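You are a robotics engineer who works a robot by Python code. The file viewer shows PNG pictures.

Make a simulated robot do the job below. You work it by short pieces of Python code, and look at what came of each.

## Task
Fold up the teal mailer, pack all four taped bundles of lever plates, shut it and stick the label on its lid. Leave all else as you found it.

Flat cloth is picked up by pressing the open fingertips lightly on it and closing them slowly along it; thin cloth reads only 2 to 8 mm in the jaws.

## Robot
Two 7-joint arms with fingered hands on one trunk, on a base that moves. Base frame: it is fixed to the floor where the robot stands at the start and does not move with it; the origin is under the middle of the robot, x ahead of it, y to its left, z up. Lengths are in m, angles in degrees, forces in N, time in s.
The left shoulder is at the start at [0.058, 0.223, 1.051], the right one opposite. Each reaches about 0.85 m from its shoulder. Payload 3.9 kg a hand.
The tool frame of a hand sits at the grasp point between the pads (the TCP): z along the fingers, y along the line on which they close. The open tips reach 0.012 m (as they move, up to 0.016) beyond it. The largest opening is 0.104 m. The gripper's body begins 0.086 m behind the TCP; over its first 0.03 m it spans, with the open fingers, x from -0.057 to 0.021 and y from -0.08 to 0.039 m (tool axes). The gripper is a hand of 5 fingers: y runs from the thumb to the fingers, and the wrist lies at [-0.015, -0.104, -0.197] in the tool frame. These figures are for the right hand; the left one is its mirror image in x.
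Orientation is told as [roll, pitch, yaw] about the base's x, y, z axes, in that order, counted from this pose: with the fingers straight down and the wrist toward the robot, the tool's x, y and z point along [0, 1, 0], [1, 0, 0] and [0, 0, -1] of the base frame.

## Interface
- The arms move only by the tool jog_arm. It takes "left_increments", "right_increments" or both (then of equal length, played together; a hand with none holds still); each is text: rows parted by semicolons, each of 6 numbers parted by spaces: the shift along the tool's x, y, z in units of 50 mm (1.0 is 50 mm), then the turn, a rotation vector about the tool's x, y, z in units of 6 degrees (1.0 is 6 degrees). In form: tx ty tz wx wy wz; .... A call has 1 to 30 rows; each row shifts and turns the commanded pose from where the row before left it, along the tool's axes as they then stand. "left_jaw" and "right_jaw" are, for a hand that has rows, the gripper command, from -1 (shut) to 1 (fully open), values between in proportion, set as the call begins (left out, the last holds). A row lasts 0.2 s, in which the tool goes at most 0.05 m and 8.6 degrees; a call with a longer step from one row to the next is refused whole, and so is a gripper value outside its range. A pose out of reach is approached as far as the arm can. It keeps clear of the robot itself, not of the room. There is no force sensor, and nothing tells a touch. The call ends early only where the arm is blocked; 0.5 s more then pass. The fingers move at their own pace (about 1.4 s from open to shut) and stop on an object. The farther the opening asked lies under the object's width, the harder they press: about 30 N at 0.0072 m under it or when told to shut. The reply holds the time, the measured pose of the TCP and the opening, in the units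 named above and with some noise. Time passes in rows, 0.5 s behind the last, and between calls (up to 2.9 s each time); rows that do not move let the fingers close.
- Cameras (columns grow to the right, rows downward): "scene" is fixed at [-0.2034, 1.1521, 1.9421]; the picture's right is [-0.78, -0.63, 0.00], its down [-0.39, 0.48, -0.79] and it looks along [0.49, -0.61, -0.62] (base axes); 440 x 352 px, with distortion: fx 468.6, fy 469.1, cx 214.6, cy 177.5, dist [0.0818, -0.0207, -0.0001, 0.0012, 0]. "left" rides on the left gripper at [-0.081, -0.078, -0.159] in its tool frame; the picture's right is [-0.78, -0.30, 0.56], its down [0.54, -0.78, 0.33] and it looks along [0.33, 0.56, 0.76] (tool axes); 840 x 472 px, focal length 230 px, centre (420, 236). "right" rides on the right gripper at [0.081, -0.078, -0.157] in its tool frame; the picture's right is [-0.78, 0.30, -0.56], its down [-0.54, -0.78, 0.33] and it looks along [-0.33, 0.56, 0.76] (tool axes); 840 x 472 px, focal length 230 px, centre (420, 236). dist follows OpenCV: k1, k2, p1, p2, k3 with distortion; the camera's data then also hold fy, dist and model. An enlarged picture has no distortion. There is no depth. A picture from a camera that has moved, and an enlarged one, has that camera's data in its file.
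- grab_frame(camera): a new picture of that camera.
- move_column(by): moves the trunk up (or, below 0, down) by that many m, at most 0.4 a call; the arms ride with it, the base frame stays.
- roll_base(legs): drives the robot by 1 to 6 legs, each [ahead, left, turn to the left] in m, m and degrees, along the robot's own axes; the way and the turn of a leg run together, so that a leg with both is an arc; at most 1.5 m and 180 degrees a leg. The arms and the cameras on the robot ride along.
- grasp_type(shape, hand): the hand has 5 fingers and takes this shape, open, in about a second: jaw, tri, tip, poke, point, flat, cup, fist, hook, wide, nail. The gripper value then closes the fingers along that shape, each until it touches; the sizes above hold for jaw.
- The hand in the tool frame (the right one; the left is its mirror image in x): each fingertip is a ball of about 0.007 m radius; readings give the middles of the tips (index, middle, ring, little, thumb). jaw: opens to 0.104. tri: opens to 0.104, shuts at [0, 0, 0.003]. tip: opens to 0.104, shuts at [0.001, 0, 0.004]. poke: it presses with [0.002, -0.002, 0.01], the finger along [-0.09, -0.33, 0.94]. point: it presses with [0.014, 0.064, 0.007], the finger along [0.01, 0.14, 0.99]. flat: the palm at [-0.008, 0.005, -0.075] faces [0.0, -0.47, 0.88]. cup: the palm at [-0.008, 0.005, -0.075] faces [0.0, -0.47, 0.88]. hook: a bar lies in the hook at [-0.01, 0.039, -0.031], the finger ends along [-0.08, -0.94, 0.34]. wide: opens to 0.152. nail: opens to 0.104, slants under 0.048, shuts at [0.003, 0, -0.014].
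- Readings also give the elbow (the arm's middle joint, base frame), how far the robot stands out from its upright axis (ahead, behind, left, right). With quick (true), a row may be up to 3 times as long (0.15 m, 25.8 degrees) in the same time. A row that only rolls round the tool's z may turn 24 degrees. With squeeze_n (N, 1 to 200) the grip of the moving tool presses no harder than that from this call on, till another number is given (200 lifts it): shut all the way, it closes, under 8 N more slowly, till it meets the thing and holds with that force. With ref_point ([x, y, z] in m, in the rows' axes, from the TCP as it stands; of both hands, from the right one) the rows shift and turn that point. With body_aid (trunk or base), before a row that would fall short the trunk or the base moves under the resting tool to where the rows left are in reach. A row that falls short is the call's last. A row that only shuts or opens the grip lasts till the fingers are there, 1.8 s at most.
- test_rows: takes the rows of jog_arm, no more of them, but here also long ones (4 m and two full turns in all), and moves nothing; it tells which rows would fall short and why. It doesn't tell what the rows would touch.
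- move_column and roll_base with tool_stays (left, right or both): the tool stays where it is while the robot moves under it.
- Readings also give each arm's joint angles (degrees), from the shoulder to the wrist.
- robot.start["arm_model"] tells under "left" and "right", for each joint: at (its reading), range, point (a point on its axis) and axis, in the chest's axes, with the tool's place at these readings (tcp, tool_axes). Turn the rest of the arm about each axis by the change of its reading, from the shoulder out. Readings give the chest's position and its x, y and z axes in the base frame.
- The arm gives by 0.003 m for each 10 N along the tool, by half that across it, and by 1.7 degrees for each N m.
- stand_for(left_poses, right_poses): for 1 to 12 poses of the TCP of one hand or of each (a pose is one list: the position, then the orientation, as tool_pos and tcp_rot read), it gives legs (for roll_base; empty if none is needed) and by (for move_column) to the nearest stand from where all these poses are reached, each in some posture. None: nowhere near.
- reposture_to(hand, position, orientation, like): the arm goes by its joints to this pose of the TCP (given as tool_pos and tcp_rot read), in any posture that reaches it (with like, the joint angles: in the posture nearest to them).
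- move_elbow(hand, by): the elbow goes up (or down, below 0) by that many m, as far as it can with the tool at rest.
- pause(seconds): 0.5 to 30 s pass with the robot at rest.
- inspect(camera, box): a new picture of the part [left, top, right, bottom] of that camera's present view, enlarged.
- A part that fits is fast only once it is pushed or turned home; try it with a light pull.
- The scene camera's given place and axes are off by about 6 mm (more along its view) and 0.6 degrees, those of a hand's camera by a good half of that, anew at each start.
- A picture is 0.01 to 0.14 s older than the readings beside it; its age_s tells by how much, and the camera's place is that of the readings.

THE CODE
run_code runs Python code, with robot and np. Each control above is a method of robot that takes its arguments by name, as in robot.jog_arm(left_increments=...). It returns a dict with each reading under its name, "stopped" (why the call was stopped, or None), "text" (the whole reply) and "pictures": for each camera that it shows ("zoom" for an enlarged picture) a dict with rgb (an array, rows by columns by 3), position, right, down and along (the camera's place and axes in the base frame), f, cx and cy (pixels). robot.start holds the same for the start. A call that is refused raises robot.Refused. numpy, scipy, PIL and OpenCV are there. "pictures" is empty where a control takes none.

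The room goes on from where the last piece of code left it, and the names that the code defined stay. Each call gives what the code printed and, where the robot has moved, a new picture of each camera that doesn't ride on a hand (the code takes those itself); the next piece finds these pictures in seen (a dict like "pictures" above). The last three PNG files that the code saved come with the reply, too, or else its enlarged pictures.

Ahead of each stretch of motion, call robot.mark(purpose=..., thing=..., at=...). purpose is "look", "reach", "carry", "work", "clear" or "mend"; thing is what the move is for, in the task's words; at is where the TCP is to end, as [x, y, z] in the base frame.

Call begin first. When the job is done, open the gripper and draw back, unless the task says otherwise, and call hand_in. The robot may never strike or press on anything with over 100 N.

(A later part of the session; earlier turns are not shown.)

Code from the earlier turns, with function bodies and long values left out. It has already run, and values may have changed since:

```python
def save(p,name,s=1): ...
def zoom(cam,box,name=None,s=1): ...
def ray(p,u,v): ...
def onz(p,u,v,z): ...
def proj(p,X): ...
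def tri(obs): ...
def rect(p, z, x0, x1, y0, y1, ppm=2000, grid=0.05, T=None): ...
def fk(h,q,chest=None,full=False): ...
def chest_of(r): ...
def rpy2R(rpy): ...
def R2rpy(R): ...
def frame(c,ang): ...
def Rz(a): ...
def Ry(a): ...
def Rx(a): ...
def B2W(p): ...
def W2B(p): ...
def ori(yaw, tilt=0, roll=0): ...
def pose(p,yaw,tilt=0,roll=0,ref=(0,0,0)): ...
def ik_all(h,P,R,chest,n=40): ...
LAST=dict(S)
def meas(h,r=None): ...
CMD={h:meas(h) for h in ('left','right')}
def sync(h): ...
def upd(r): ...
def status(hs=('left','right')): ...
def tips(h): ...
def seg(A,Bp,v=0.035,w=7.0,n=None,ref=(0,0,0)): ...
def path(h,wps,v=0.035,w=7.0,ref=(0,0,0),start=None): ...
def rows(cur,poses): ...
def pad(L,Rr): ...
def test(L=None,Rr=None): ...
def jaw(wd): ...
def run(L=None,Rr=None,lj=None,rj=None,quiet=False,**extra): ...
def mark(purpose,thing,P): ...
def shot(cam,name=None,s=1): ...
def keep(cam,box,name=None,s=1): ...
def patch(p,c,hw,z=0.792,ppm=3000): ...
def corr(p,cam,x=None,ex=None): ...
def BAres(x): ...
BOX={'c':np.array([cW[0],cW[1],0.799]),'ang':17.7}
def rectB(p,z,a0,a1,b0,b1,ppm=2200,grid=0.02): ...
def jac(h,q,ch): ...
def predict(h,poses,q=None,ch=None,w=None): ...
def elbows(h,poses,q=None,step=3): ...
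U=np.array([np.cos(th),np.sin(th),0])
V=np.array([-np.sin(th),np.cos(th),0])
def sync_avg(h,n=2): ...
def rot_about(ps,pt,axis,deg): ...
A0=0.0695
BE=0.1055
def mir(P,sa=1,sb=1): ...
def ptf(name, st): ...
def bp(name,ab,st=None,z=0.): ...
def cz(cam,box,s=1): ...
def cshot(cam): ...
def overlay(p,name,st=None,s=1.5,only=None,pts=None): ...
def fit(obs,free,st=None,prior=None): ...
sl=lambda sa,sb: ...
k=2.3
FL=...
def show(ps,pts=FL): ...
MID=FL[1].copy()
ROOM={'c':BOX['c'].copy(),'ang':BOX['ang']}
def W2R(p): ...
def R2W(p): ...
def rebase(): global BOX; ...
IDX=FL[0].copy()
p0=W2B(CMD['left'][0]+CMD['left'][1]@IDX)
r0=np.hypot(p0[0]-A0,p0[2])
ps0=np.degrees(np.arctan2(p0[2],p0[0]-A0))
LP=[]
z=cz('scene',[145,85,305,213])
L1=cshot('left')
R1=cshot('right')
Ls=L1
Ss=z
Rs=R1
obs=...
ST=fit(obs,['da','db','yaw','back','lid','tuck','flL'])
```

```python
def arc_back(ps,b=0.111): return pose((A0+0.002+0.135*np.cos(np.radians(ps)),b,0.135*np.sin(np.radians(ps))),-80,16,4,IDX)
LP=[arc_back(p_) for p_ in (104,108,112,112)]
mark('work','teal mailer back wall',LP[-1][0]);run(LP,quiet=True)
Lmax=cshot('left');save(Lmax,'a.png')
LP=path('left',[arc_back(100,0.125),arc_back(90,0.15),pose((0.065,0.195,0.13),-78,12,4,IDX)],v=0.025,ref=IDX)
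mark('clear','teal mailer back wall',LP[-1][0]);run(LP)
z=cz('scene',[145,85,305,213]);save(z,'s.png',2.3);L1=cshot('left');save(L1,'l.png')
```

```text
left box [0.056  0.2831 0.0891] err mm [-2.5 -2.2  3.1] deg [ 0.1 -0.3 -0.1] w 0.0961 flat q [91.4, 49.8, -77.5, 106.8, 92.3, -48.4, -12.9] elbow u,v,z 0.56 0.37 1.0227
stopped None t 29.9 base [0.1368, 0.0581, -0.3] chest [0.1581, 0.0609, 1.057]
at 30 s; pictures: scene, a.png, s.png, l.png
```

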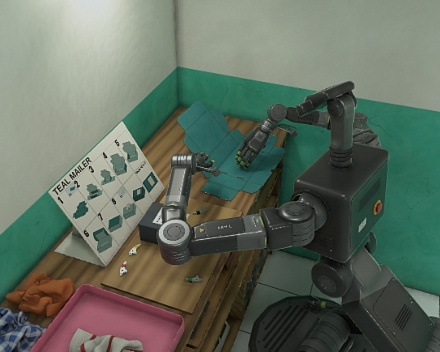

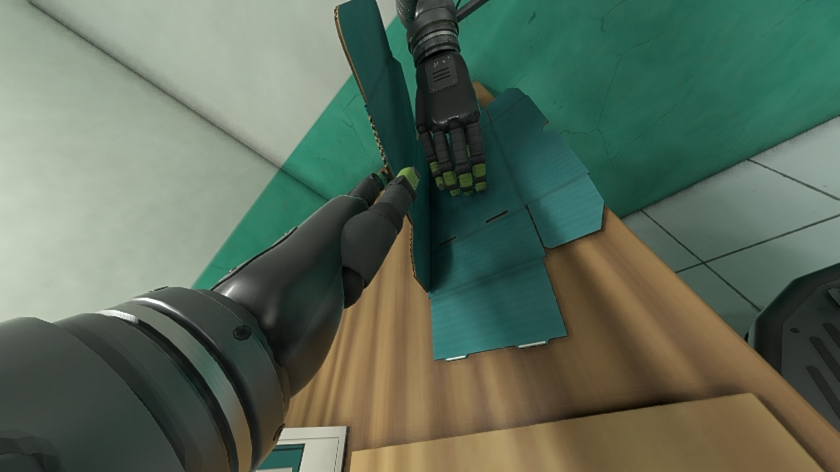

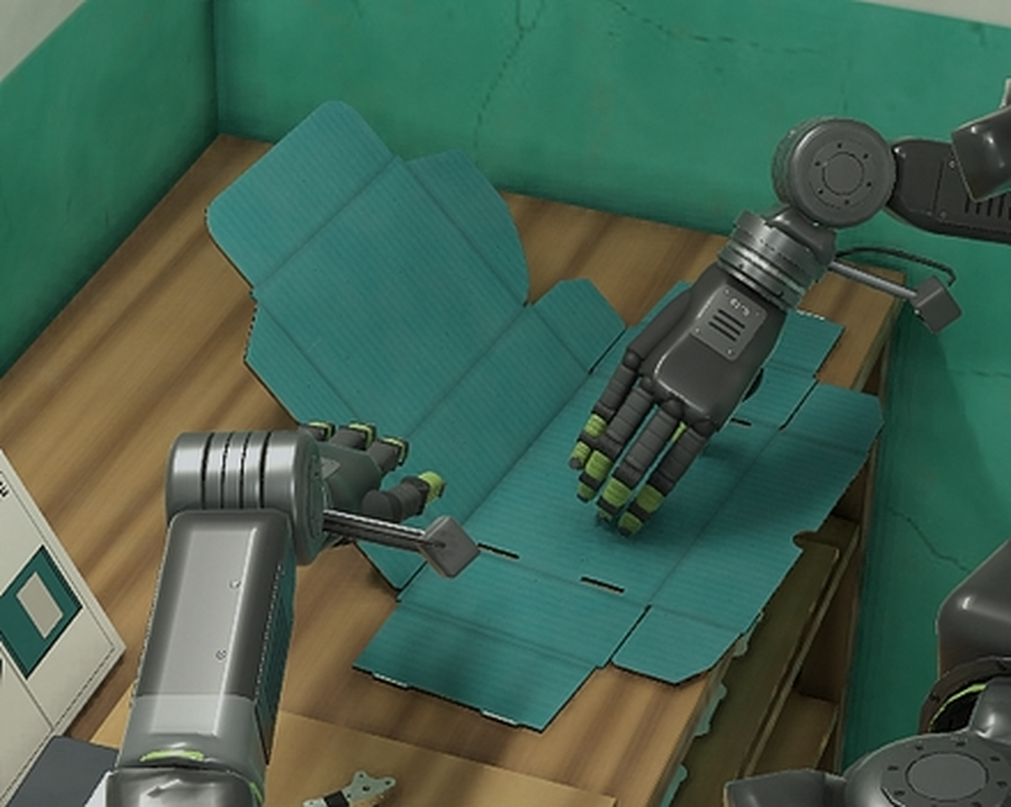

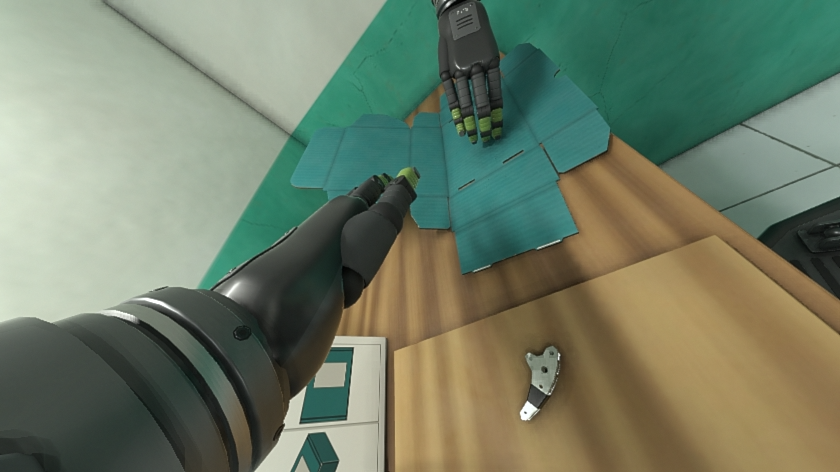

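```python
Ls=L1;Ss=z
obs=[(Ss,'base',sl(1,1),(497/k,551/k)),(Ss,'base',sl(-1,1),(602/k,585/k)),(Ss,'inL',(0.064,0.2445),(353/k,667/k)),(Ss,'inL',(-0.064,0.2445),(541/k,730/k)),(Ss,'inR',(-0.064,-0.2445),(845/k,323/k)),
(Ss,'lid',(0.27,0.0975),(251/k,292/k)),(Ss,'lid',(0.27,-0.0975),(401/k,159/k)),(Ss,'lid',(0.137,-0.0975),(527/k,304/k)),(Ss,'tuck',(0.324,0.088),(207/k,212/k)),(Ss,'flL',(0.243,0.1535),(245/k,359/k)),(Ss,'ebR',(0.117,-0.1705),(587/k,279/k)),(Ss,'ebL',(0.077,0.1705),(396/k,588/k)),(Ss,'flR',(0.243,-0.1535),(462/k,151/k)),
(Ls,'tuck',(0.324,0.088),(291,183)),(Ls,'lid',(0.27,-0.0975),(346,127)),(Ls,'ebL',(0.117,0.1705),(418,228)),(Ls,'lid',(0.137,-0.0975),(411,126))]
ST.update(back=45);ST=fit(obs,['da','db','yaw','back','lid','tuck','flL'])
obs2=[(Lmax,'inL',(0.064,0.2445),(434,359)),(Lmax,'inL',(-0.064,0.2445),(567,335)),(Lmax,'ebL',(0.117,0.1705),(414,277)),(Lmax,'tuck',(0.324,0.088),(335,8)),(Lmax,'lid',(0.27,0.0975),(366,104)),(Lmax,'lid',(0.27,-0.0975),(394,57))]
s2=dict(ST);s2.update(back=105);fit(obs2,['da','back','lid'],s2)
r=robot.pause(seconds=2);upd(r)
z=cz('scene',[145,85,305,213]);overlay(z,'a.png',s=2.3);L1=cshot('left');overlay(L1,'b.png')
```

```text
{'da': 0.0013, 'db': -0.0001, 'yaw': -0.5, 'back': 45.1, 'lid': -3.6, 'tuck': 7.8, 'flL': 13.1} res mm [0.6 1.  1.5 1.2 3.6 1.2 3.9 0.4 2.6 0.2 3.3 1.  1.7 3.4 1.3 2.1 2.4]
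{'da': 0.0015, 'back': 109.6, 'lid': 7.1} res mm [ 4.1  4.   1.6  6.2  0.9 11. ]
at 32 s; pictures: scene, a.png, b.png
```

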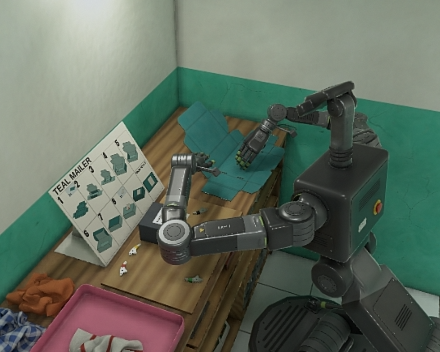

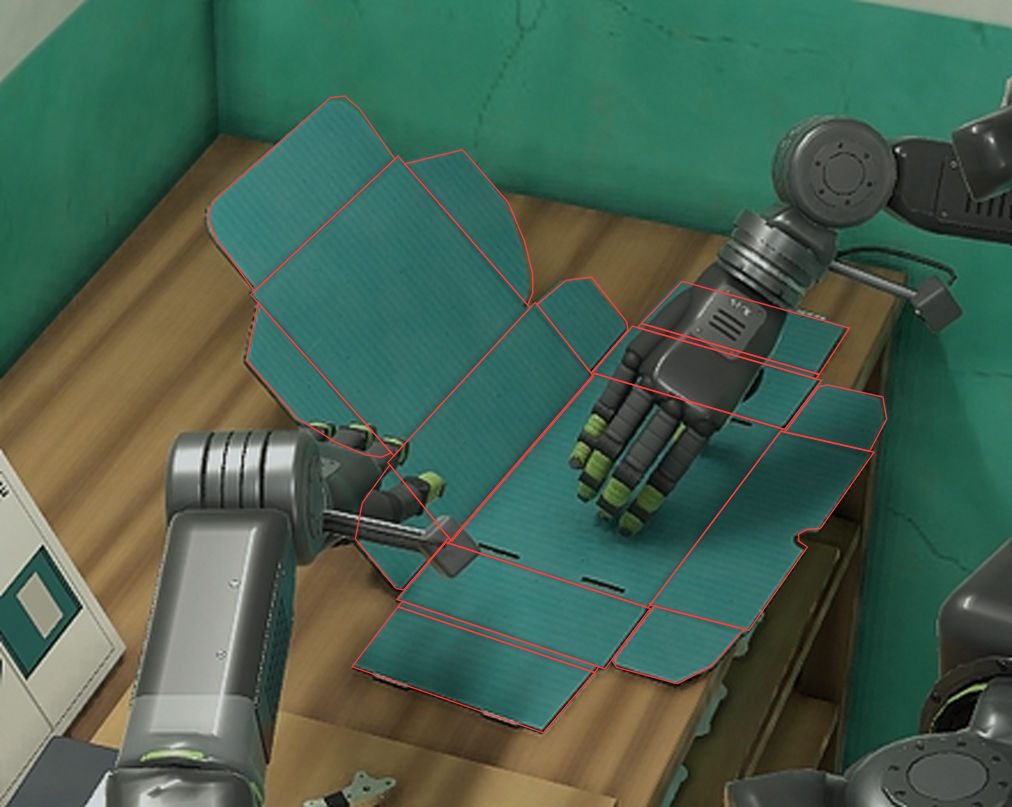

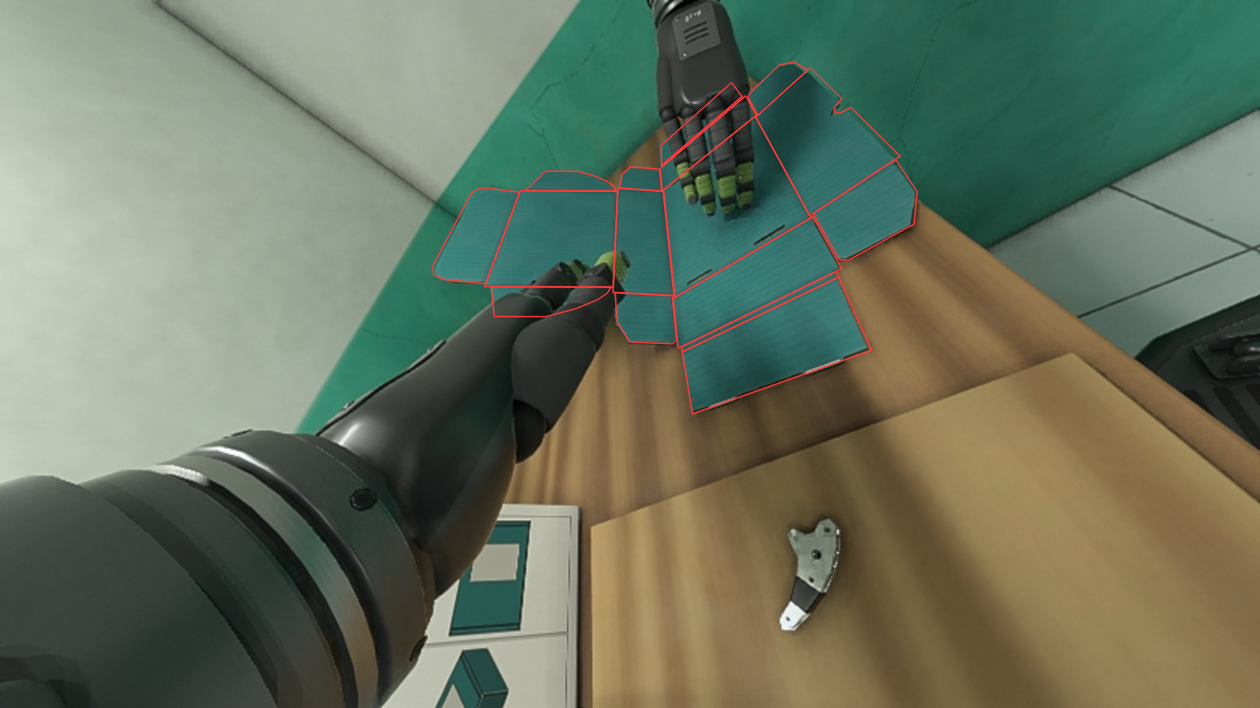

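```python
rebase()
def chest_at(x,y,hd): return np.array([x,y,1.057])+Rz(hd)@np.array([0.0215,0.002,0]),Rz(hd)@Ry(9.7)
def simbase(h,x,y,hd,n=6):
    q=np.array(LAST[h+'_joint angles']);x0,y0,h0=LAST['robot x, y, heading']
    for s_ in np.linspace(0,1,n+1)[1:]:
        q=predict(h,[CMD[h]],q,chest_at(x0+(x-x0)*s_,y0+(y-y0)*s_,h0+(hd-h0)*s_))[-1]
    return q
def elbows(h,poses,q=None,step=3,ch=None):
    ch=ch or chest_of(LAST);Q=predict(h,poses,q,ch)
    for i in list(range(0,len(Q)-1,step))+[len(Q)-1]:
        pts=fk(h,Q[i],ch,True)[2];print(h[0],i,Q[i].round(),'elbow uvz',round(pts[3]@U,2),round(pts[3]@V,2),pts[3][2].round(2),'wrist',round(pts[5]@U,2),round(pts[5]@V,2),pts[5][2].round(2))
    return Q
nb=(0.0476,0.0152,17.7);chn=chest_at(*nb)
ql=simbase('left',*nb);qr=simbase('right',*nb);print(ql.round(),qr.round())
RP=path('right',[pose((-0.02,-0.01,0.028),88,1.5,-15),pose((0.02,-0.04,0.028),85,1,3),pose((0.02,-0.04,0.009),85,1,3)]);elbows('right',RP,qr,ch=chn)
def arc_front(ps,r=0.052,b=0.05,yaw=-25,tilt=-5): return pose((-A0-r*np.cos(np.radians(ps)),b,r*np.sin(np.radians(ps))),yaw,tilt,0,MID)
LP=path('left',[pose((-0.16,0.07,0.04),-25,-5,0,MID),pose((-0.15,0.05,-0.016),-25,-5,0,MID)]+[arc_front(p_) for p_ in range(-15,150,20)],ref=MID);elbows('left',LP,ql,ch=chn)
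for p_ in (-15,60,140): show(arc_front(p_))
for b_ in (-0.05,0,0.05,0.075,0.1): print(b_,W2R(B2W([-0.1355,b_,0])))
```

```text
box in room [-0.0409 -0.0162  0.    ] -6.5
[ 93.  12. -74.  56. 108. -60. -49.] [ 61.  72. -52.  97. 109. -58. -79.]
r 0 [ 64.  70. -52.  94. 109. -63. -75.] elbow uvz 0.22 -0.52 0.99 wrist 0.51 -0.44 1.01
r 3 [ 75.  58. -55.  71. 109. -84. -73.] elbow uvz 0.28 -0.49 0.98 wrist 0.58 -0.47 1.02
r 5 [ 77.  52. -56.  57. 108. -90. -76.] elbow uvz 0.31 -0.47 0.98 wrist 0.61 -0.49 1.0
l 0 [ 94.  16. -78.  70. 102. -54. -33.] elbow uvz 0.43 0.3 1.02 wrist 0.63 0.07 1.06
l 3 [101.  18. -91.  96.  78. -47.  18.] elbow uvz 0.43 0.31 1.06 wrist 0.51 0.02 1.05
l 6 [103.   9. -95. 109.  60. -62.  59.] elbow uvz 0.44 0.26 1.07 wrist 0.4 -0.04 1.04
l 9 [103.  -8. -94. 109.  58. -80.  86.] elbow uvz 0.43 0.16 1.07 wrist 0.31 -0.12 1.04
l 12 [  97.  -18. -101.  101.   53.  -80.   93.] elbow uvz 0.41 0.11 1.04 wrist 0.29 -0.16 0.98
l 15 [101. -16. -97.  97.  58. -79.  87.] elbow uvz 0.42 0.12 1.06 wrist 0.32 -0.17 1.02
l 18 [103. -14. -93.  91.  62. -78.  78.] elbow uvz 0.42 0.13 1.07 wrist 0.36 -0.17 1.05
l 21 [101. -15. -95.  82.  62. -72.  71.] elbow uvz 0.42 0.12 1.05 wrist 0.41 -0.18 1.03
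[[-0.137, 0.033, -0.006], [-0.12, 0.05, -0.013], [-0.117, 0.072, -0.006], [-0.129, 0.102, 0.004], [-0.186, 0.021, 0.019], [-0.178, 0.117, 0.046], [-0.314, 0.038, 0.143], [-0.294, 0.135, 0.183]]
[[-0.113, 0.033, 0.053], [-0.096, 0.05, 0.045], [-0.093, 0.072, 0.053], [-0.105, 0.102, 0.062], [-0.161, 0.021, 0.077], [-0.154, 0.117, 0.104], [-0.29, 0.038, 0.201], [-0.269, 0.135, 0.241]]
[[-0.047, 0.033, 0.041], [-0.03, 0.05, 0.033], [-0.027, 0.072, 0.041], [-0.039, 0.102, 0.051], [-0.096, 0.021, 0.066], [-0.088, 0.117, 0.093], [-0.224, 0.038, 0.19], [-0.204, 0.135, 0.23]]
-0.05 [-0.1812 -0.0506  0.    ]
0 [-0.1755 -0.0009  0.    ]
0.05 [-0.1699  0.0488  0.    ]
0.075 [-0.1671  0.0736  0.    ]
0.1 [-0.1643  0.0985  0.    ]
at 32 s; pictures: none, as the robot has not moved
```

```python
nb=(0.0377,-0.0195,8.0);chn=chest_at(*nb)
qr=simbase('right',*nb);print(qr.round(),fk('right',qr,chn,True)[2][3]@V)
t=pose((0.0,-0.025,0.026),72,1,-8)
mark('reach','teal mailer base',t[0])
run(None,path('right',[pose((-0.02,-0.008,0.024),88,1.5,-20),t]),rj=jaw(0.035))
d=Rz(0.3-4.15)@np.array([nb[0]-0.1368,nb[1]-0.0581,0])
mark('reach','teal mailer front wall',CMD['left'][0])
r=robot.roll_base(legs=[[float(d[0]),float(d[1]),8.3]],tool_stays='both');upd(r);status()
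z=cz('scene',[145,85,305,213]);overlay(z,'a.png',s=2.3)
```

```text
[ 71.  50. -57.  87.  99. -64. -74.] -0.5273155591357055
right box [-0.0006 -0.0248  0.0244] err mm [-0.6  0.2 -1.6] deg [ 0.1 -0.   0.3] w 0.0853 jaw q [74.3, 54.0, -59.3, 93.2, 100.8, -70.2, -54.4] elbow u,v,z 0.24 -0.52 0.9746
stopped None t 34.0 base [0.1368, 0.0581, -0.3] chest [0.1586, 0.0609, 1.058]
left box [0.0534 0.2861 0.0881] err mm [-1.4  0.2  2.1] deg [0.2 0.1 0.1] w 0.0961 flat q [91.5, 30.7, -72.5, 68.5, 108.3, -59.7, -45.6] elbow u,v,z 0.44 0.29 1.017
right box [ 0.001  -0.0225  0.0255] err mm [ 1.   2.5 -0.5] deg [-0.2  0.1  0.1] w 0.0853 jaw q [78.3, 45.9, -59.4, 77.4, 96.5, -70.7, -53.9] elbow u,v,z 0.24 -0.51 0.9701
stopped None t 37.4 base [0.0384, -0.0137, 8.1] chest [0.0621, -0.0112, 1.0569]
at 38 s; pictures: scene, a.png
```

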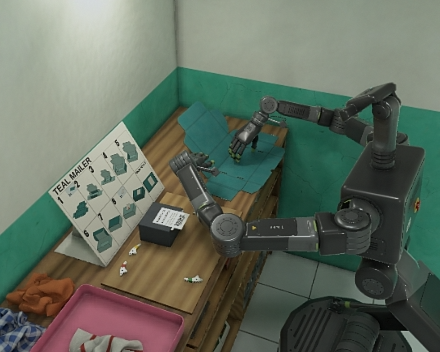

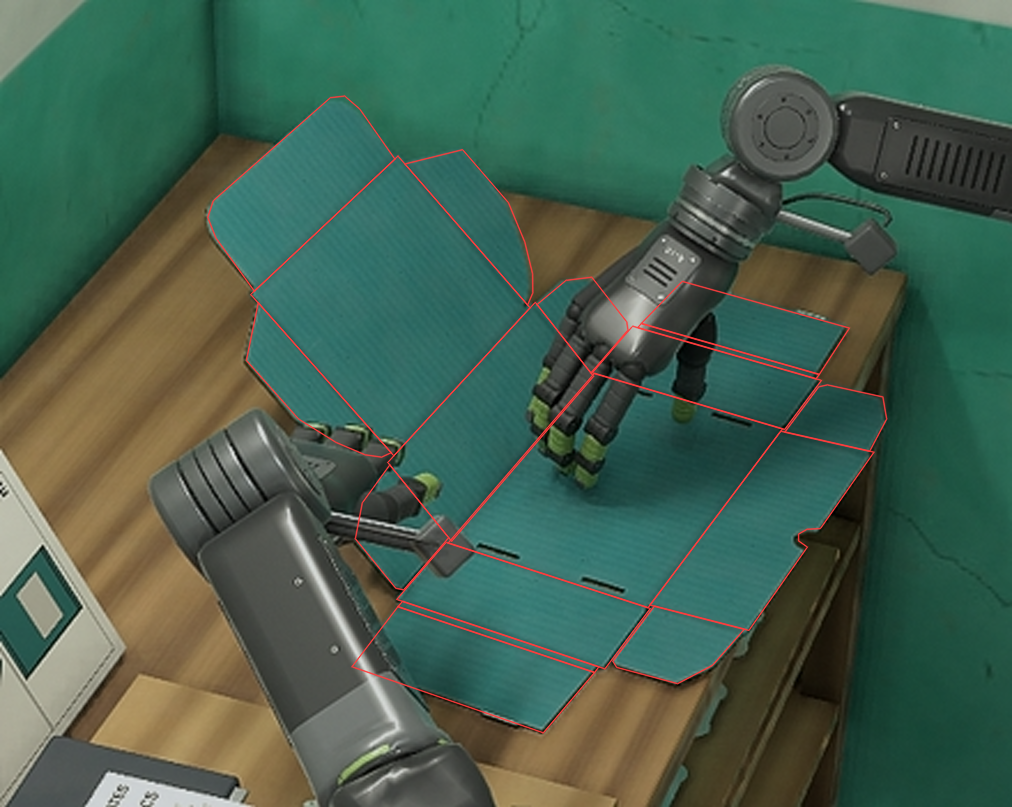

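```python
print(LAST['right_fingertips'])
sync('left');sync('right')
def arc_front(ps,r=0.052,b=0.04,yaw=-30,tilt=-5): return pose((-A0-r*np.cos(np.radians(ps)),b,r*np.sin(np.radians(ps))),yaw,tilt,0,MID)
lw=[pose((-0.06,0.17,0.085),-55,3,0,MID),pose((-0.155,0.07,0.03),-32,-5,0,MID),pose((-0.153,0.04,-0.016),-30,-5,0,MID)]
LP=path('left',lw,ref=MID);LPall=LP+[arc_front(p_) for p_ in range(-15,160,20)]
rw=pose((0.022,-0.035,0.024),68,0.5,2)
RP=seg(CMD['right'],rw,n=4)
elbows('left',LPall);elbows('right',RP);test(LPall,RP)
print(W2R(B2W(np.array(show(arc_front(-17)) or [0,0,0]))))
ps=arc_front(-17);print(W2R(FL@ps[1].T+ps[0]))
```

```text
[[0.0059, 0.0491, 0.0042], [-0.011, 0.0503, 0.0036], [-0.0285, 0.0506, -0.0003], [-0.0429, 0.0501, -0.0154], [-0.0001, -0.0502, 0.0032]]
l 0 [ 92.  35. -76.  80. 103. -55. -33.] elbow uvz 0.43 0.31 1.02 wrist 0.63 0.08 1.06
l 3 [ 96.  41. -85. 106.  83. -51.   7.] elbow uvz 0.42 0.34 1.04 wrist 0.52 0.06 1.06
l 6 [ 98.  36. -89. 122.  64. -61.  44.] elbow uvz 0.43 0.31 1.04 wrist 0.42 0.01 1.05
l 9 [ 97.  18. -91. 124.  54. -78.  73.] elbow uvz 0.46 0.21 1.04 wrist 0.35 -0.07 1.04
l 12 [ 94.   1. -95. 116.  51. -87.  88.] elbow uvz 0.45 0.12 1.01 wrist 0.3 -0.14 1.0
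l 15 [ 94.   0. -94. 108.  51. -84.  84.] elbow uvz 0.45 0.11 1.02 wrist 0.32 -0.16 1.0
l 18 [ 98.   2. -90. 105.  57. -83.  78.] elbow uvz 0.45 0.12 1.04 wrist 0.35 -0.17 1.04
l 21 [ 97.   3. -90.  96.  58. -78.  69.] elbow uvz 0.45 0.13 1.04 wrist 0.41 -0.17 1.04
l 22 [ 96.   3. -90.  94.  57. -76.  68.] elbow uvz 0.45 0.13 1.03 wrist 0.42 -0.17 1.03
r 0 [ 79.  44. -60.  72.  98. -73. -55.] elbow uvz 0.25 -0.51 0.97 wrist 0.55 -0.45 1.02
r 3 [ 83.  38. -60.  58. 100. -79. -56.] elbow uvz 0.28 -0.48 0.98 wrist 0.58 -0.47 1.02
TEST: every row is in reach
[[-0.138, 0.025, -0.007], [-0.119, 0.04, -0.015], [-0.115, 0.062, -0.008], [-0.124, 0.093, 0.002], [-0.187, 0.017, 0.017], [-0.171, 0.112, 0.044], [-0.314, 0.045, 0.141], [-0.285, 0.139, 0.181]]
[-0.0409 -0.0162  0.    ]
[[-0.175   0.0239 -0.0074]
 [-0.1549  0.037  -0.0152]
 [-0.148   0.0581 -0.0077]
 [-0.1535  0.0902  0.0021]
 [-0.2252  0.0215  0.0169]
 [-0.1984  0.1143  0.0439]
 [-0.3474  0.0639  0.1411]
 [-0.3085  0.1546  0.1812]]
at 40 s; pictures: scene
```

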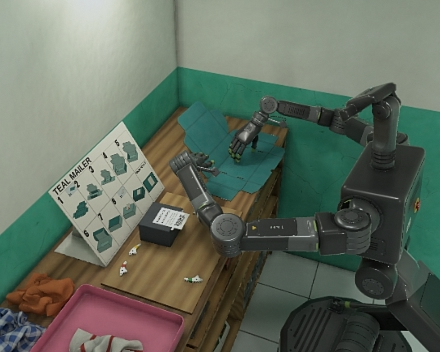

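```python
def arc_front(ps,r=0.054,b=0.027,yaw=-12,tilt=-3): return pose((-A0-r*np.cos(np.radians(ps)),b,r*np.sin(np.radians(ps))),yaw,tilt,0,MID)
pin=W2B(R2W([-0.1615,0.025,-0.022]));print(pin)
lw=[pose((-0.06,0.16,0.085),-50,3,0,MID),pose((-0.15,0.05,0.025),-16,-3,0,MID),pose((-0.145,pin[1],-0.02),-12,-3,0,MID)+(0.025,),pose(pin,-12,-3,0,MID)+(0.012,)]
for ps in lw[1:]: print(W2R(FL[:5]@ps[1].T+ps[0]).round(3).tolist())
LP=path('left',lw,ref=MID)
rw=pose((0.022,-0.035,0.024),68,0.5,2);rw2=pose((0.022,-0.035,0.009),68,0.5,2)
RP=seg(CMD['right'],rw,n=8)+seg(rw,rw2,n=4)
elbows('left',LP)
if test(LP+[arc_front(p_) for p_ in range(0,160,20)],RP):
    mark('reach','teal mailer front wall',LP[-1][0])
    run(LP,RP,rj=jaw(0.036));print(W2R(B2W(tips('left'))),tips('right'))
z=cz('scene',[170,115,300,219]);overlay(z,'a.png',s=2.3);L1=cshot('left');overlay(L1,'l.png',s=1.3)
```

```text
[-0.1245  0.0273 -0.022 ]
[[-0.201, 0.033, 0.032], [-0.184, 0.05, 0.025], [-0.183, 0.073, 0.032], [-0.196, 0.103, 0.041], [-0.25, 0.019, 0.055]]
[[-0.197, 0.009, -0.013], [-0.182, 0.027, -0.02], [-0.182, 0.05, -0.013], [-0.198, 0.079, -0.004], [-0.245, -0.009, 0.01]]
[[-0.177, 0.006, -0.015], [-0.161, 0.025, -0.022], [-0.162, 0.047, -0.015], [-0.177, 0.076, -0.006], [-0.225, -0.011, 0.008]]
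l 0 [ 92.  35. -76.  81. 102. -54. -31.] elbow uvz 0.43 0.31 1.02 wrist 0.63 0.08 1.06
l 3 [ 97.  40. -86. 108.  78. -51.  15.] elbow uvz 0.42 0.34 1.04 wrist 0.51 0.04 1.06
l 6 [ 99.  31. -90. 123.  57. -67.  57.] elbow uvz 0.44 0.29 1.05 wrist 0.4 -0.01 1.05
l 9 [ 96.   7. -92. 119.  50. -88.  89.] elbow uvz 0.46 0.15 1.03 wrist 0.31 -0.11 1.03
l 12 [ 92. -10. -95. 106.  49. -98. 103.] elbow uvz 0.43 0.06 1.01 wrist 0.27 -0.2 1.0
l 15 [ 89. -13. -98.  98.  46. -95. 104.] elbow uvz 0.42 0.04 0.99 wrist 0.27 -0.22 0.97
l 16 [ 90. -13. -98.  97.  46. -93. 102.] elbow uvz 0.42 0.04 0.99 wrist 0.28 -0.23 0.97
TEST: every row is in reach
left box [-0.2318  0.0379 -0.0352] err mm [-0.6 -0.1 -0.6] deg [-0.2 -0.2 -0.1] w 0.0961 flat q [84.9, -11.8, -94.1, 98.1, 41.8, -96.9, 98.9] elbow u,v,z 0.42 0.05 0.9709
right box [ 0.0242 -0.0346  0.0151] err mm [2.2 0.4 6.1] deg [ 0.2 -0.4 -0.2] w 0.038 jaw q [81.5, 37.8, -59.5, 58.2, 99.8, -78.0, -56.6] elbow u,v,z 0.28 -0.48 0.976
stopped None t 45.5 base [0.0384, -0.0136, 8.1] chest [0.0598, -0.0121, 1.0571]
[[-0.1788  0.005  -0.0148]
 [-0.1617  0.0239 -0.0212]
 [-0.1639  0.0478 -0.0171]
 [-0.1782  0.0748 -0.0054]
 [-0.2246 -0.0099  0.0093]] [[ 0.0289 -0.0078  0.0115]
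 [ 0.0432 -0.016   0.0107]
 [ 0.0603 -0.0207  0.0152]
 [ 0.0735 -0.0243  0.0261]
 [ 0.0138 -0.0595  0.0118]]
at 46 s; pictures: scene, a.png, l.png
```

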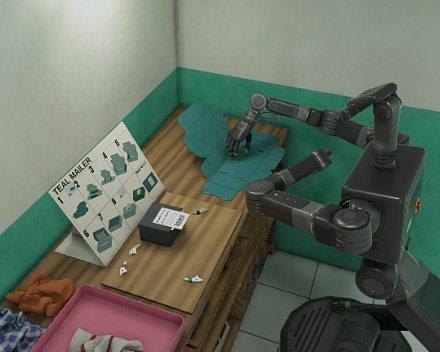

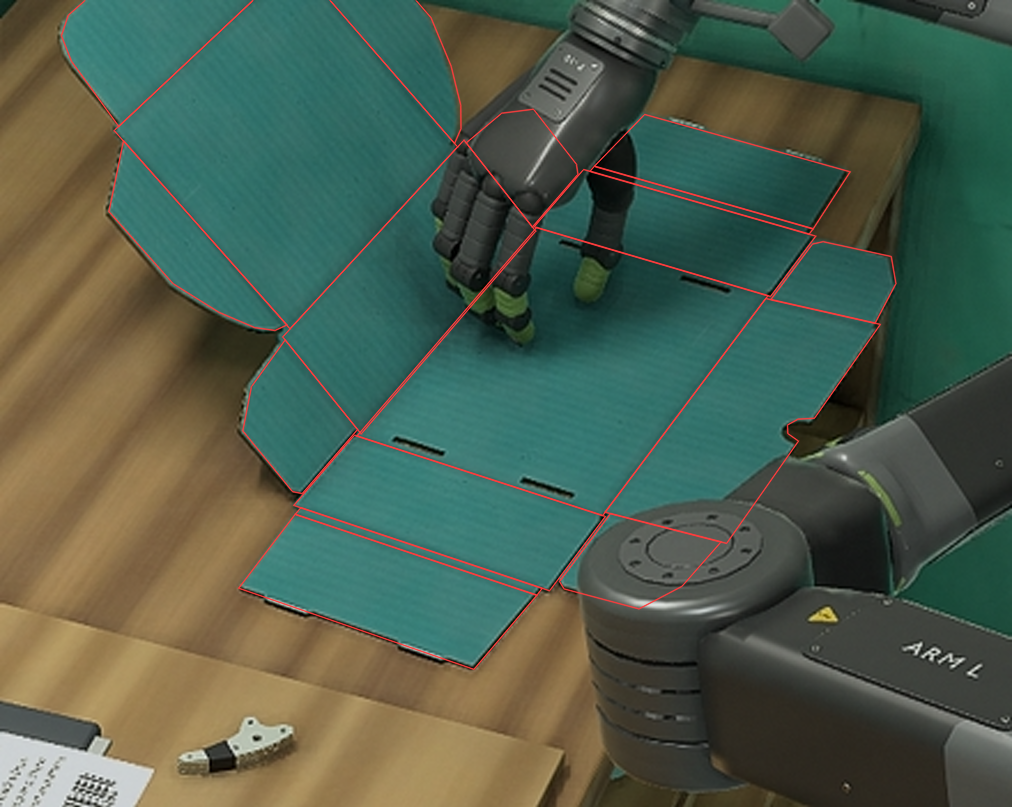

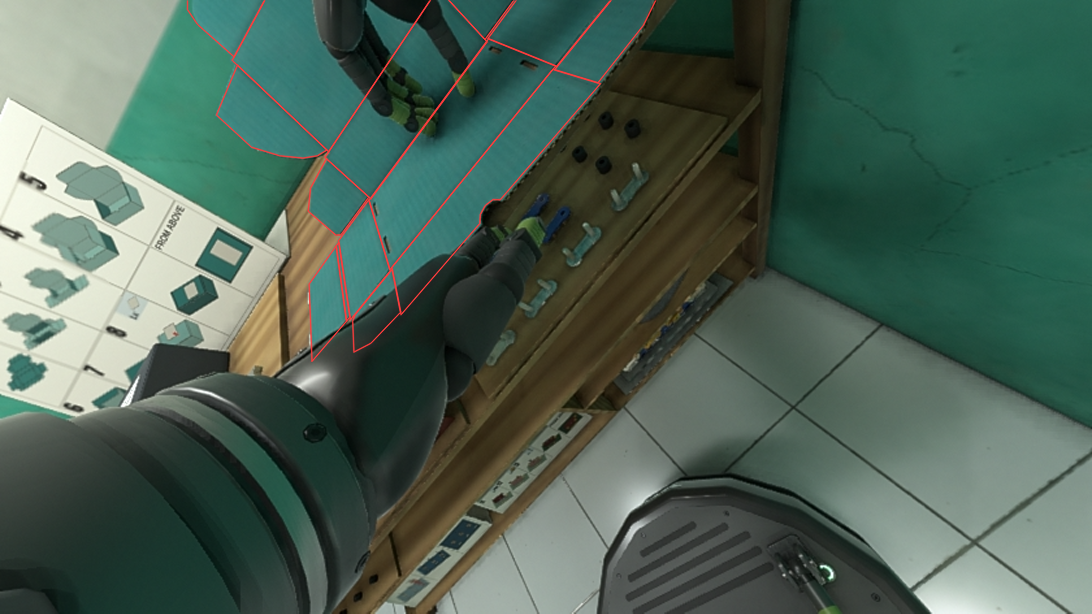

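```python
LP=[arc_front(p_) for p_ in (-12,0,14,28,42,56,70,84,98,112,124,134,142,142,142,142)]
mark('work','teal mailer front wall',LP[-1][0]);run(LP);print(tips('left'));status(['right'])
Lmax=cshot('left');save(Lmax,'a.png',1.3);Smax=cz('scene',[170,115,300,219])
LP=[arc_front(p_,r=r_) for p_,r_ in ((128,0.056),(112,0.06),(98,0.067),(88,0.076),(80,0.088),(74,0.098))]
mark('clear','teal mailer front wall',LP[-1][0]);run(LP)
z=cz('scene',[170,115,300,219]);save(z,'s.png',2.3);L1=cshot('left');save(L1,'l.png',1.3);R1=cshot('right')
```

```text
left box [-0.1338  0.0371  0.0247] err mm [-0.1 -0.6  4.1] deg [-0.4 -0.8 -0.6] w 0.0961 flat q [93.6, -8.6, -88.2, 86.2, 49.1, -88.9, 84.9] elbow u,v,z 0.43 0.07 1.0175
stopped None t 49.3 base [0.0384, -0.0137, 8.0] chest [0.0598, -0.0126, 1.0568]
[[-0.042   0.004   0.0463]
 [-0.0238  0.0236  0.043 ]
 [-0.0305  0.0462  0.0457]
 [-0.0484  0.0746  0.0549]
 [-0.0863 -0.0155  0.07  ]]
right box [ 0.0245 -0.0368  0.0158] err mm [ 2.5 -1.8  6.8] deg [-0.2 -0.3 -0.1] w 0.0351 jaw q [81.8, 37.8, -59.6, 58.0, 99.5, -78.3, -56.7] elbow u,v,z 0.28 -0.48 0.9769
stopped None t 49.3 base [0.0384, -0.0137, 8.0] chest [0.0598, -0.0126, 1.0568]
left box [-0.2047  0.0371  0.0841] err mm [-1.4 -0.6  2.5] deg [-0.3 -0.1 -0.2] w 0.0961 flat q [105.3, -10.7, -87.8, 96.3, 61.5, -94.7, 96.5] elbow u,v,z 0.43 0.05 1.0815
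stopped None t 51.0 base [0.0384, -0.0137, 8.0] chest [0.0601, -0.0131, 1.0561]
at 51 s; pictures: scene, a.png, s.png, l.png
```

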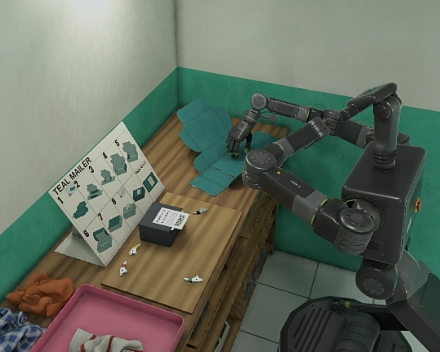

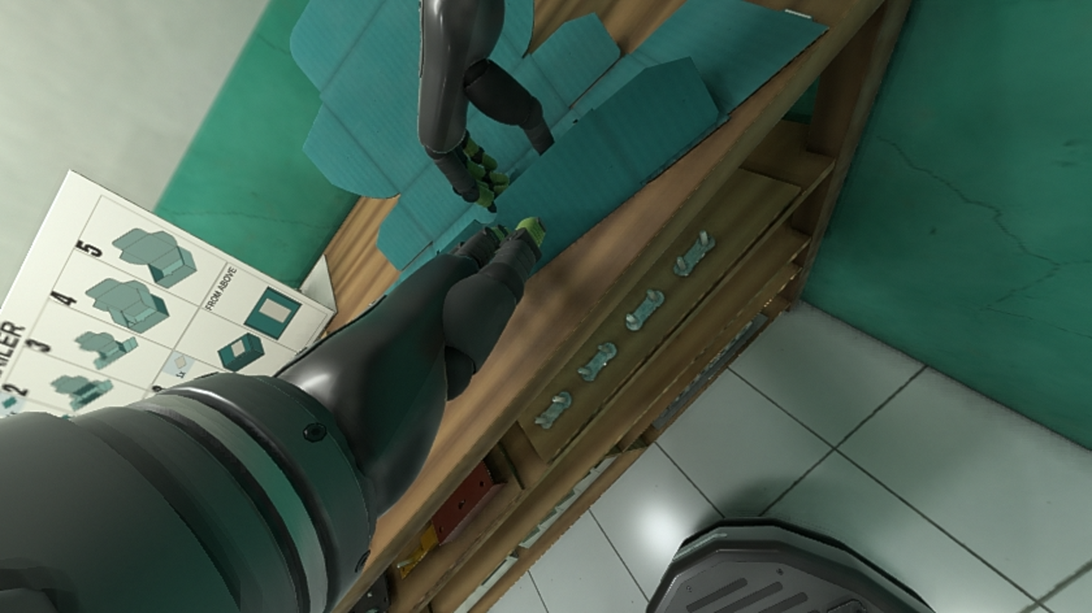

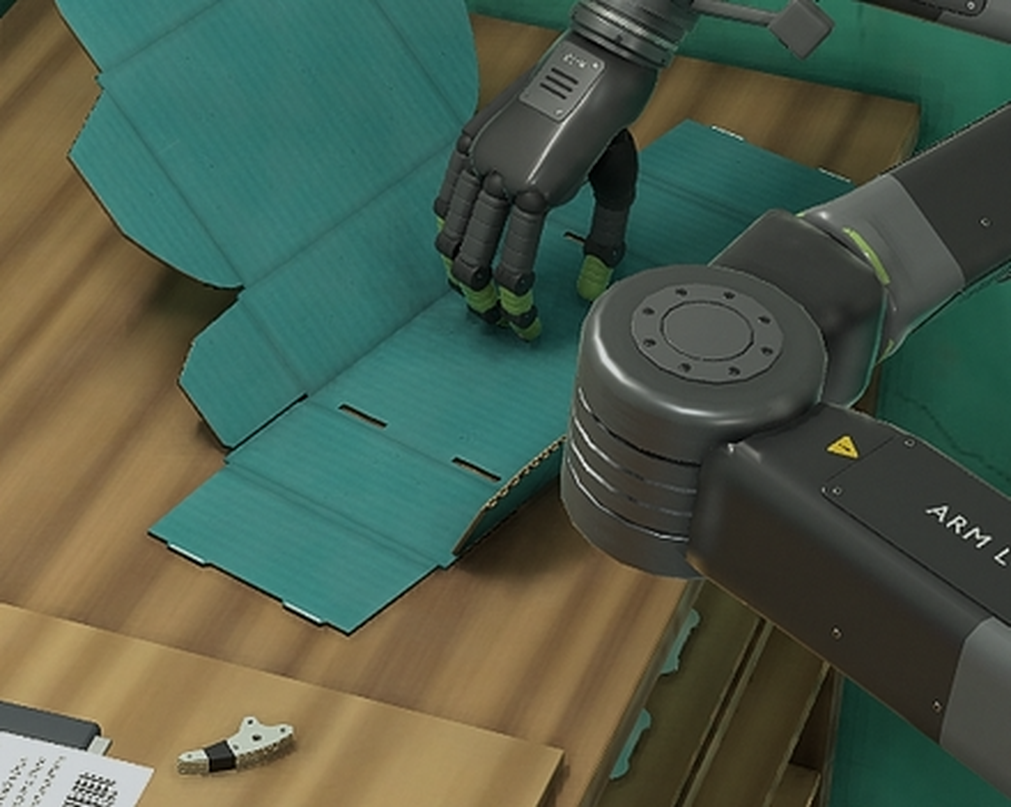

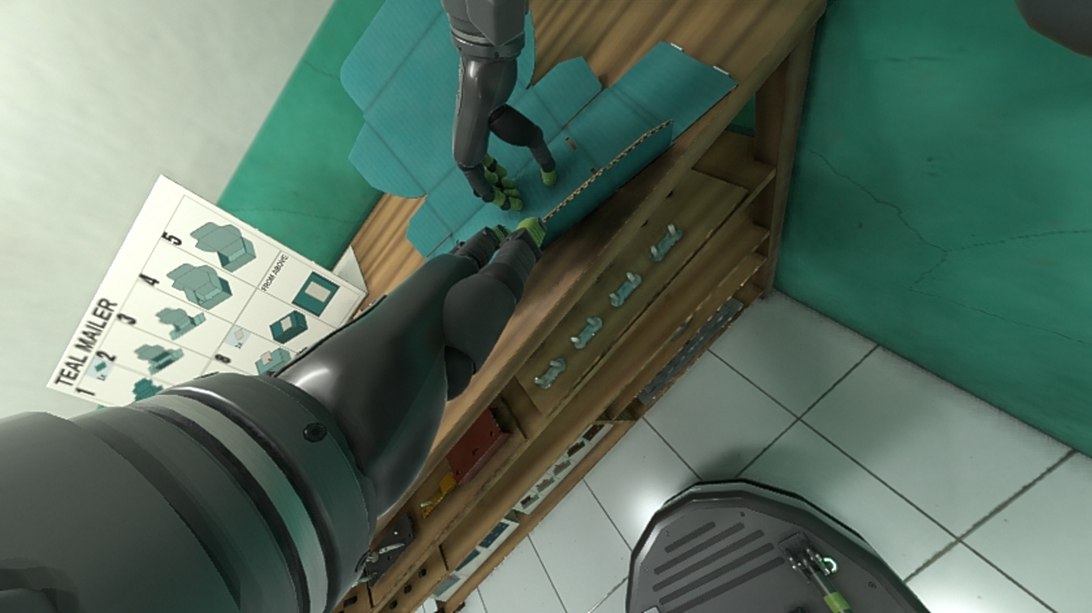

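```python
Ls=L1;Ss=z;j=1.3
obs=[(Ss,'base',sl(1,1),(362/k,416/k)),(Ss,'base',sl(-1,1),(477/k,469/k)),(Ss,'inL',(0.064,0.2445),(148/k,530/k)),(Ss,'inL',(-0.064,0.2445),(348/k,632/k)),(Ss,'inR',(0.064,-0.2445),(689/k,119/k)),
(Ss,'lid',(0.27,0.0975),(98/k,77/k)),(Ss,'lid',(0.137,0.0975),(244/k,287/k)),(Ss,'flL',(0.243,0.1535),(69/k,156/k)),(Ss,'ebL',(0.117,0.1705),(179/k,380/k)),(Ss,'efL',(-0.117,0.1705),(484/k,508/k)),
(Ls,'inR',(0.064,-0.2445),(665/j,42/j)),(Ls,'inR',(-0.064,-0.2445),(737/j,82/j)),(Ls,'efR',(-0.117,-0.1705),(671/j,121/j)),(Ls,'flL',(0.243,0.1535),(349/j,158/j)),(Ls,'ebR',(0.117,-0.1705),(582/j,57/j)),(Ls,'base',sl(-1,-1),(593/j,172/j)),(Ls,'base',sl(1,-1),(571/j,144/j))]
ST.update(front=70);ST=fit(obs,['da','db','yaw','back','lid','front','flL'])
overlay(Ss,'s.png',s=2.3);overlay(Ls,'l.png',s=1.3)
obs2=[(Lmax,'inR',(-0.064,-0.2445),(828/j,28/j)),(Lmax,'efR',(-0.117,-0.1705),(690/j,57/j)),(Lmax,'efR',(-0.129,-0.146),(647/j,69/j)),(Lmax,'efR',(-0.077,-0.1705),(719/j,115/j)),(Lmax,'flL',(0.243,0.1535),(303/j,146/j)),(Lmax,'ebR',(0.117,-0.1705),(595/j,12/j)),(Lmax,'ebL',(0.117,0.1705),(377/j,251/j))]
s2=dict(ST);s2.update(front=130);s2=fit(obs2,['da','db','yaw','front'],s2);overlay(Lmax,'a.png',s2,s=1.3)
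```

```text
{'da': 0.0192, 'db': -0.0008, 'yaw': -10.3, 'back': 40.7, 'lid': 2.3, 'front': 65.3, 'flL': 11.0} res mm [0.5 0.9 1.7 1.5 0.8 0.7 0.5 0.9 1.8 1.7 4.1 4.  2.1 1.3 2.1 7.  0.3]
{'da': 0.0203, 'db': 0.0002, 'yaw': -10.9, 'front': 122.3} res mm [2.9 0.5 0.4 1.1 2.6 0.5 9.3]
at 51 s; pictures: s.png, l.png, a.png
```

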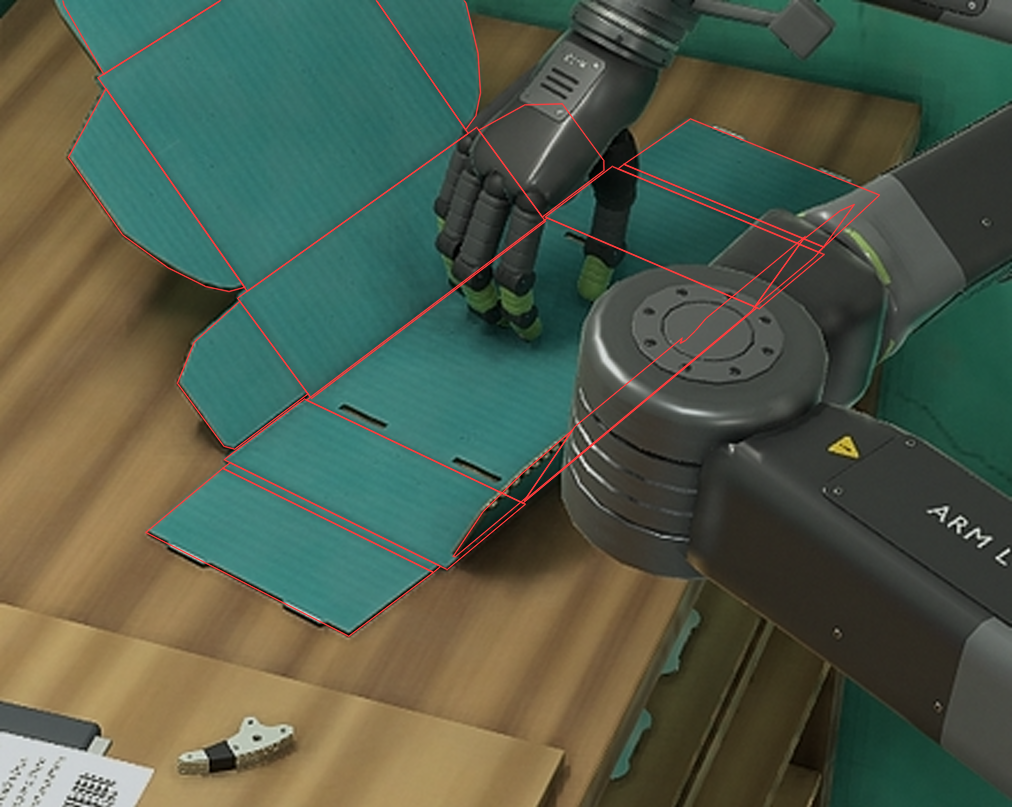

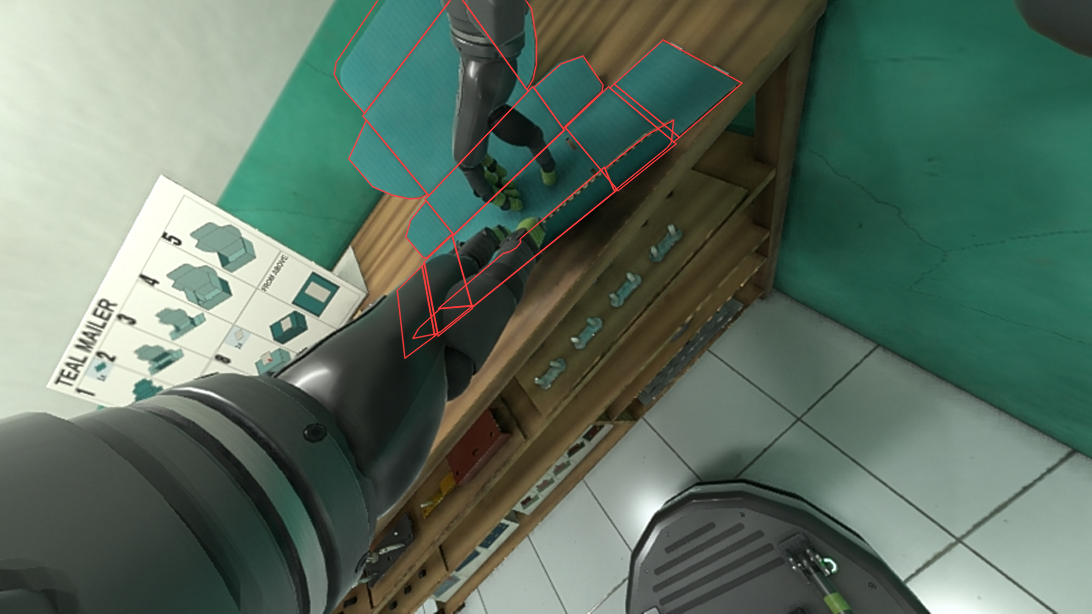

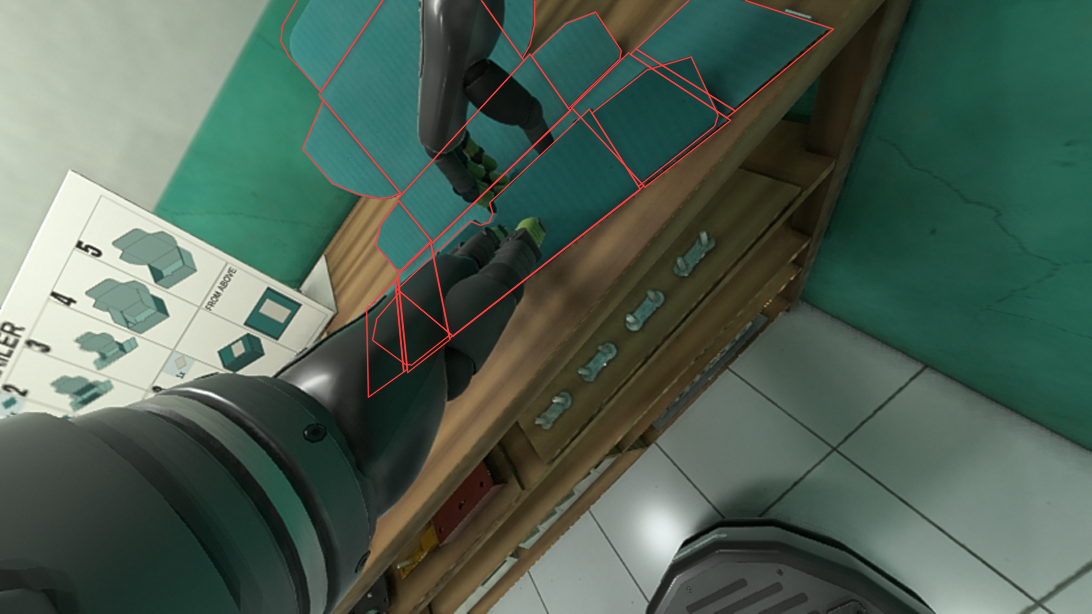

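```python
ST['yaw']=-10.5;ST['da']=0.0195;rebase()
def wallpose(ang,r,b,yaw=0,dz=0): 
    return pose((-A0-r*np.cos(np.radians(ang)),b,0.001+r*np.sin(np.radians(ang))+dz),yaw,90-ang,0)
print(W2B(CMD['right'][0]),W2B(CMD['left'][0]+CMD['left'][1]@MID))
g=wallpose(65,0.040,-0.04)
rw=[pose((0.0,-0.04,0.045),68,3,0),pose((-0.06,-0.04,0.10),25,15,0),wallpose(65,0.088,-0.04),g+(0.016,)]
RP=path('right',rw,w=8)
lw=[pose((-0.11,0.12,0.105),-30,0,0,MID),pose((-0.07,0.21,0.10),-50,5,0,MID)]
LP=path('left',lw,ref=MID,w=8)
elbows('left',LP);elbows('right',RP);print(len(LP),len(RP));test(LP,RP)
```

```text
box in room [-0.0216 -0.0192  0.    ] -17.0
[ 0.0087 -0.0332  0.009 ] [-0.1191  0.0062  0.0942]
l 0 [105.  -3. -88. 103.  61. -91.  91.] elbow uvz 0.44 0.09 1.08 wrist 0.33 -0.19 1.08
l 3 [103.  20. -87. 118.  61. -78.  70.] elbow uvz 0.45 0.22 1.07 wrist 0.38 -0.07 1.08
l 6 [100.  40. -86. 116.  71. -59.  35.] elbow uvz 0.42 0.33 1.05 wrist 0.46 0.03 1.07
l 8 [ 97.  47. -85. 107.  87. -51.   3.] elbow uvz 0.4 0.37 1.04 wrist 0.52 0.09 1.06
r 0 [ 81.  42. -59.  65.  99. -74. -49.] elbow uvz 0.26 -0.5 0.98 wrist 0.56 -0.47 1.02
r 3 [ 78.  54. -59.  89.  89. -61. -19.] elbow uvz 0.2 -0.54 0.98 wrist 0.49 -0.45 1.05
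r 6 [ 77.  63. -59. 110.  65. -56.  22.] elbow uvz 0.16 -0.56 0.99 wrist 0.42 -0.41 1.06
r 9 [ 72.  65. -60. 127.  36. -68.  59.] elbow uvz 0.15 -0.56 0.99 wrist 0.36 -0.35 1.04
r 12 [ 66.  60. -63. 133.  17. -81.  75.] elbow uvz 0.16 -0.55 0.96 wrist 0.33 -0.31 1.0
r 14 [ 63.  59. -65. 129.  12. -77.  77.] elbow uvz 0.16 -0.55 0.95 wrist 0.34 -0.31 0.97
9 15
TEST: every row is in reach
at 51 s; pictures: scene
```

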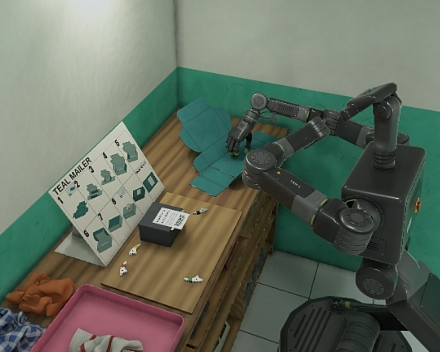

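```python
mark('reach','teal mailer front wall',g[0])
run(LP,RP);print(tips('right'))
z=cz('scene',[170,105,300,209]);overlay(z,'s.png',s=2.3);R1=cshot('right');overlay(R1,'r.png',s=1.3);L1=cshot('left');overlay(L1,'l.png',s=1.3)
```

```text
left box [-0.1495  0.2815  0.0747] err mm [-3.7 -0.4  2.1] deg [-0.3 -0.3  0.1] w 0.0961 flat q [96.6, 47.9, -84.4, 108.7, 86.5, -51.5, 4.1] elbow u,v,z 0.4 0.37 1.0433
right box [-0.0883 -0.0411  0.0391] err mm [-1.9 -1.1  1.8] deg [ 0.1 -0.3  0.1] w 0.0348 jaw q [61.2, 59.6, -63.0, 130.3, 11.6, -77.6, 76.0] elbow u,v,z 0.16 -0.55 0.9481
stopped None t 54.7 base [0.0384, -0.0137, 8.1] chest [0.0604, -0.0101, 1.0567]
[[-0.0643 -0.0346  0.0464]
 [-0.0644 -0.0517  0.0455]
 [-0.0645 -0.0693  0.0509]
 [-0.0676 -0.0826  0.0618]
 [-0.1096 -0.0409  0.0256]]
at 55 s; pictures: scene, s.png, r.png, l.png
```

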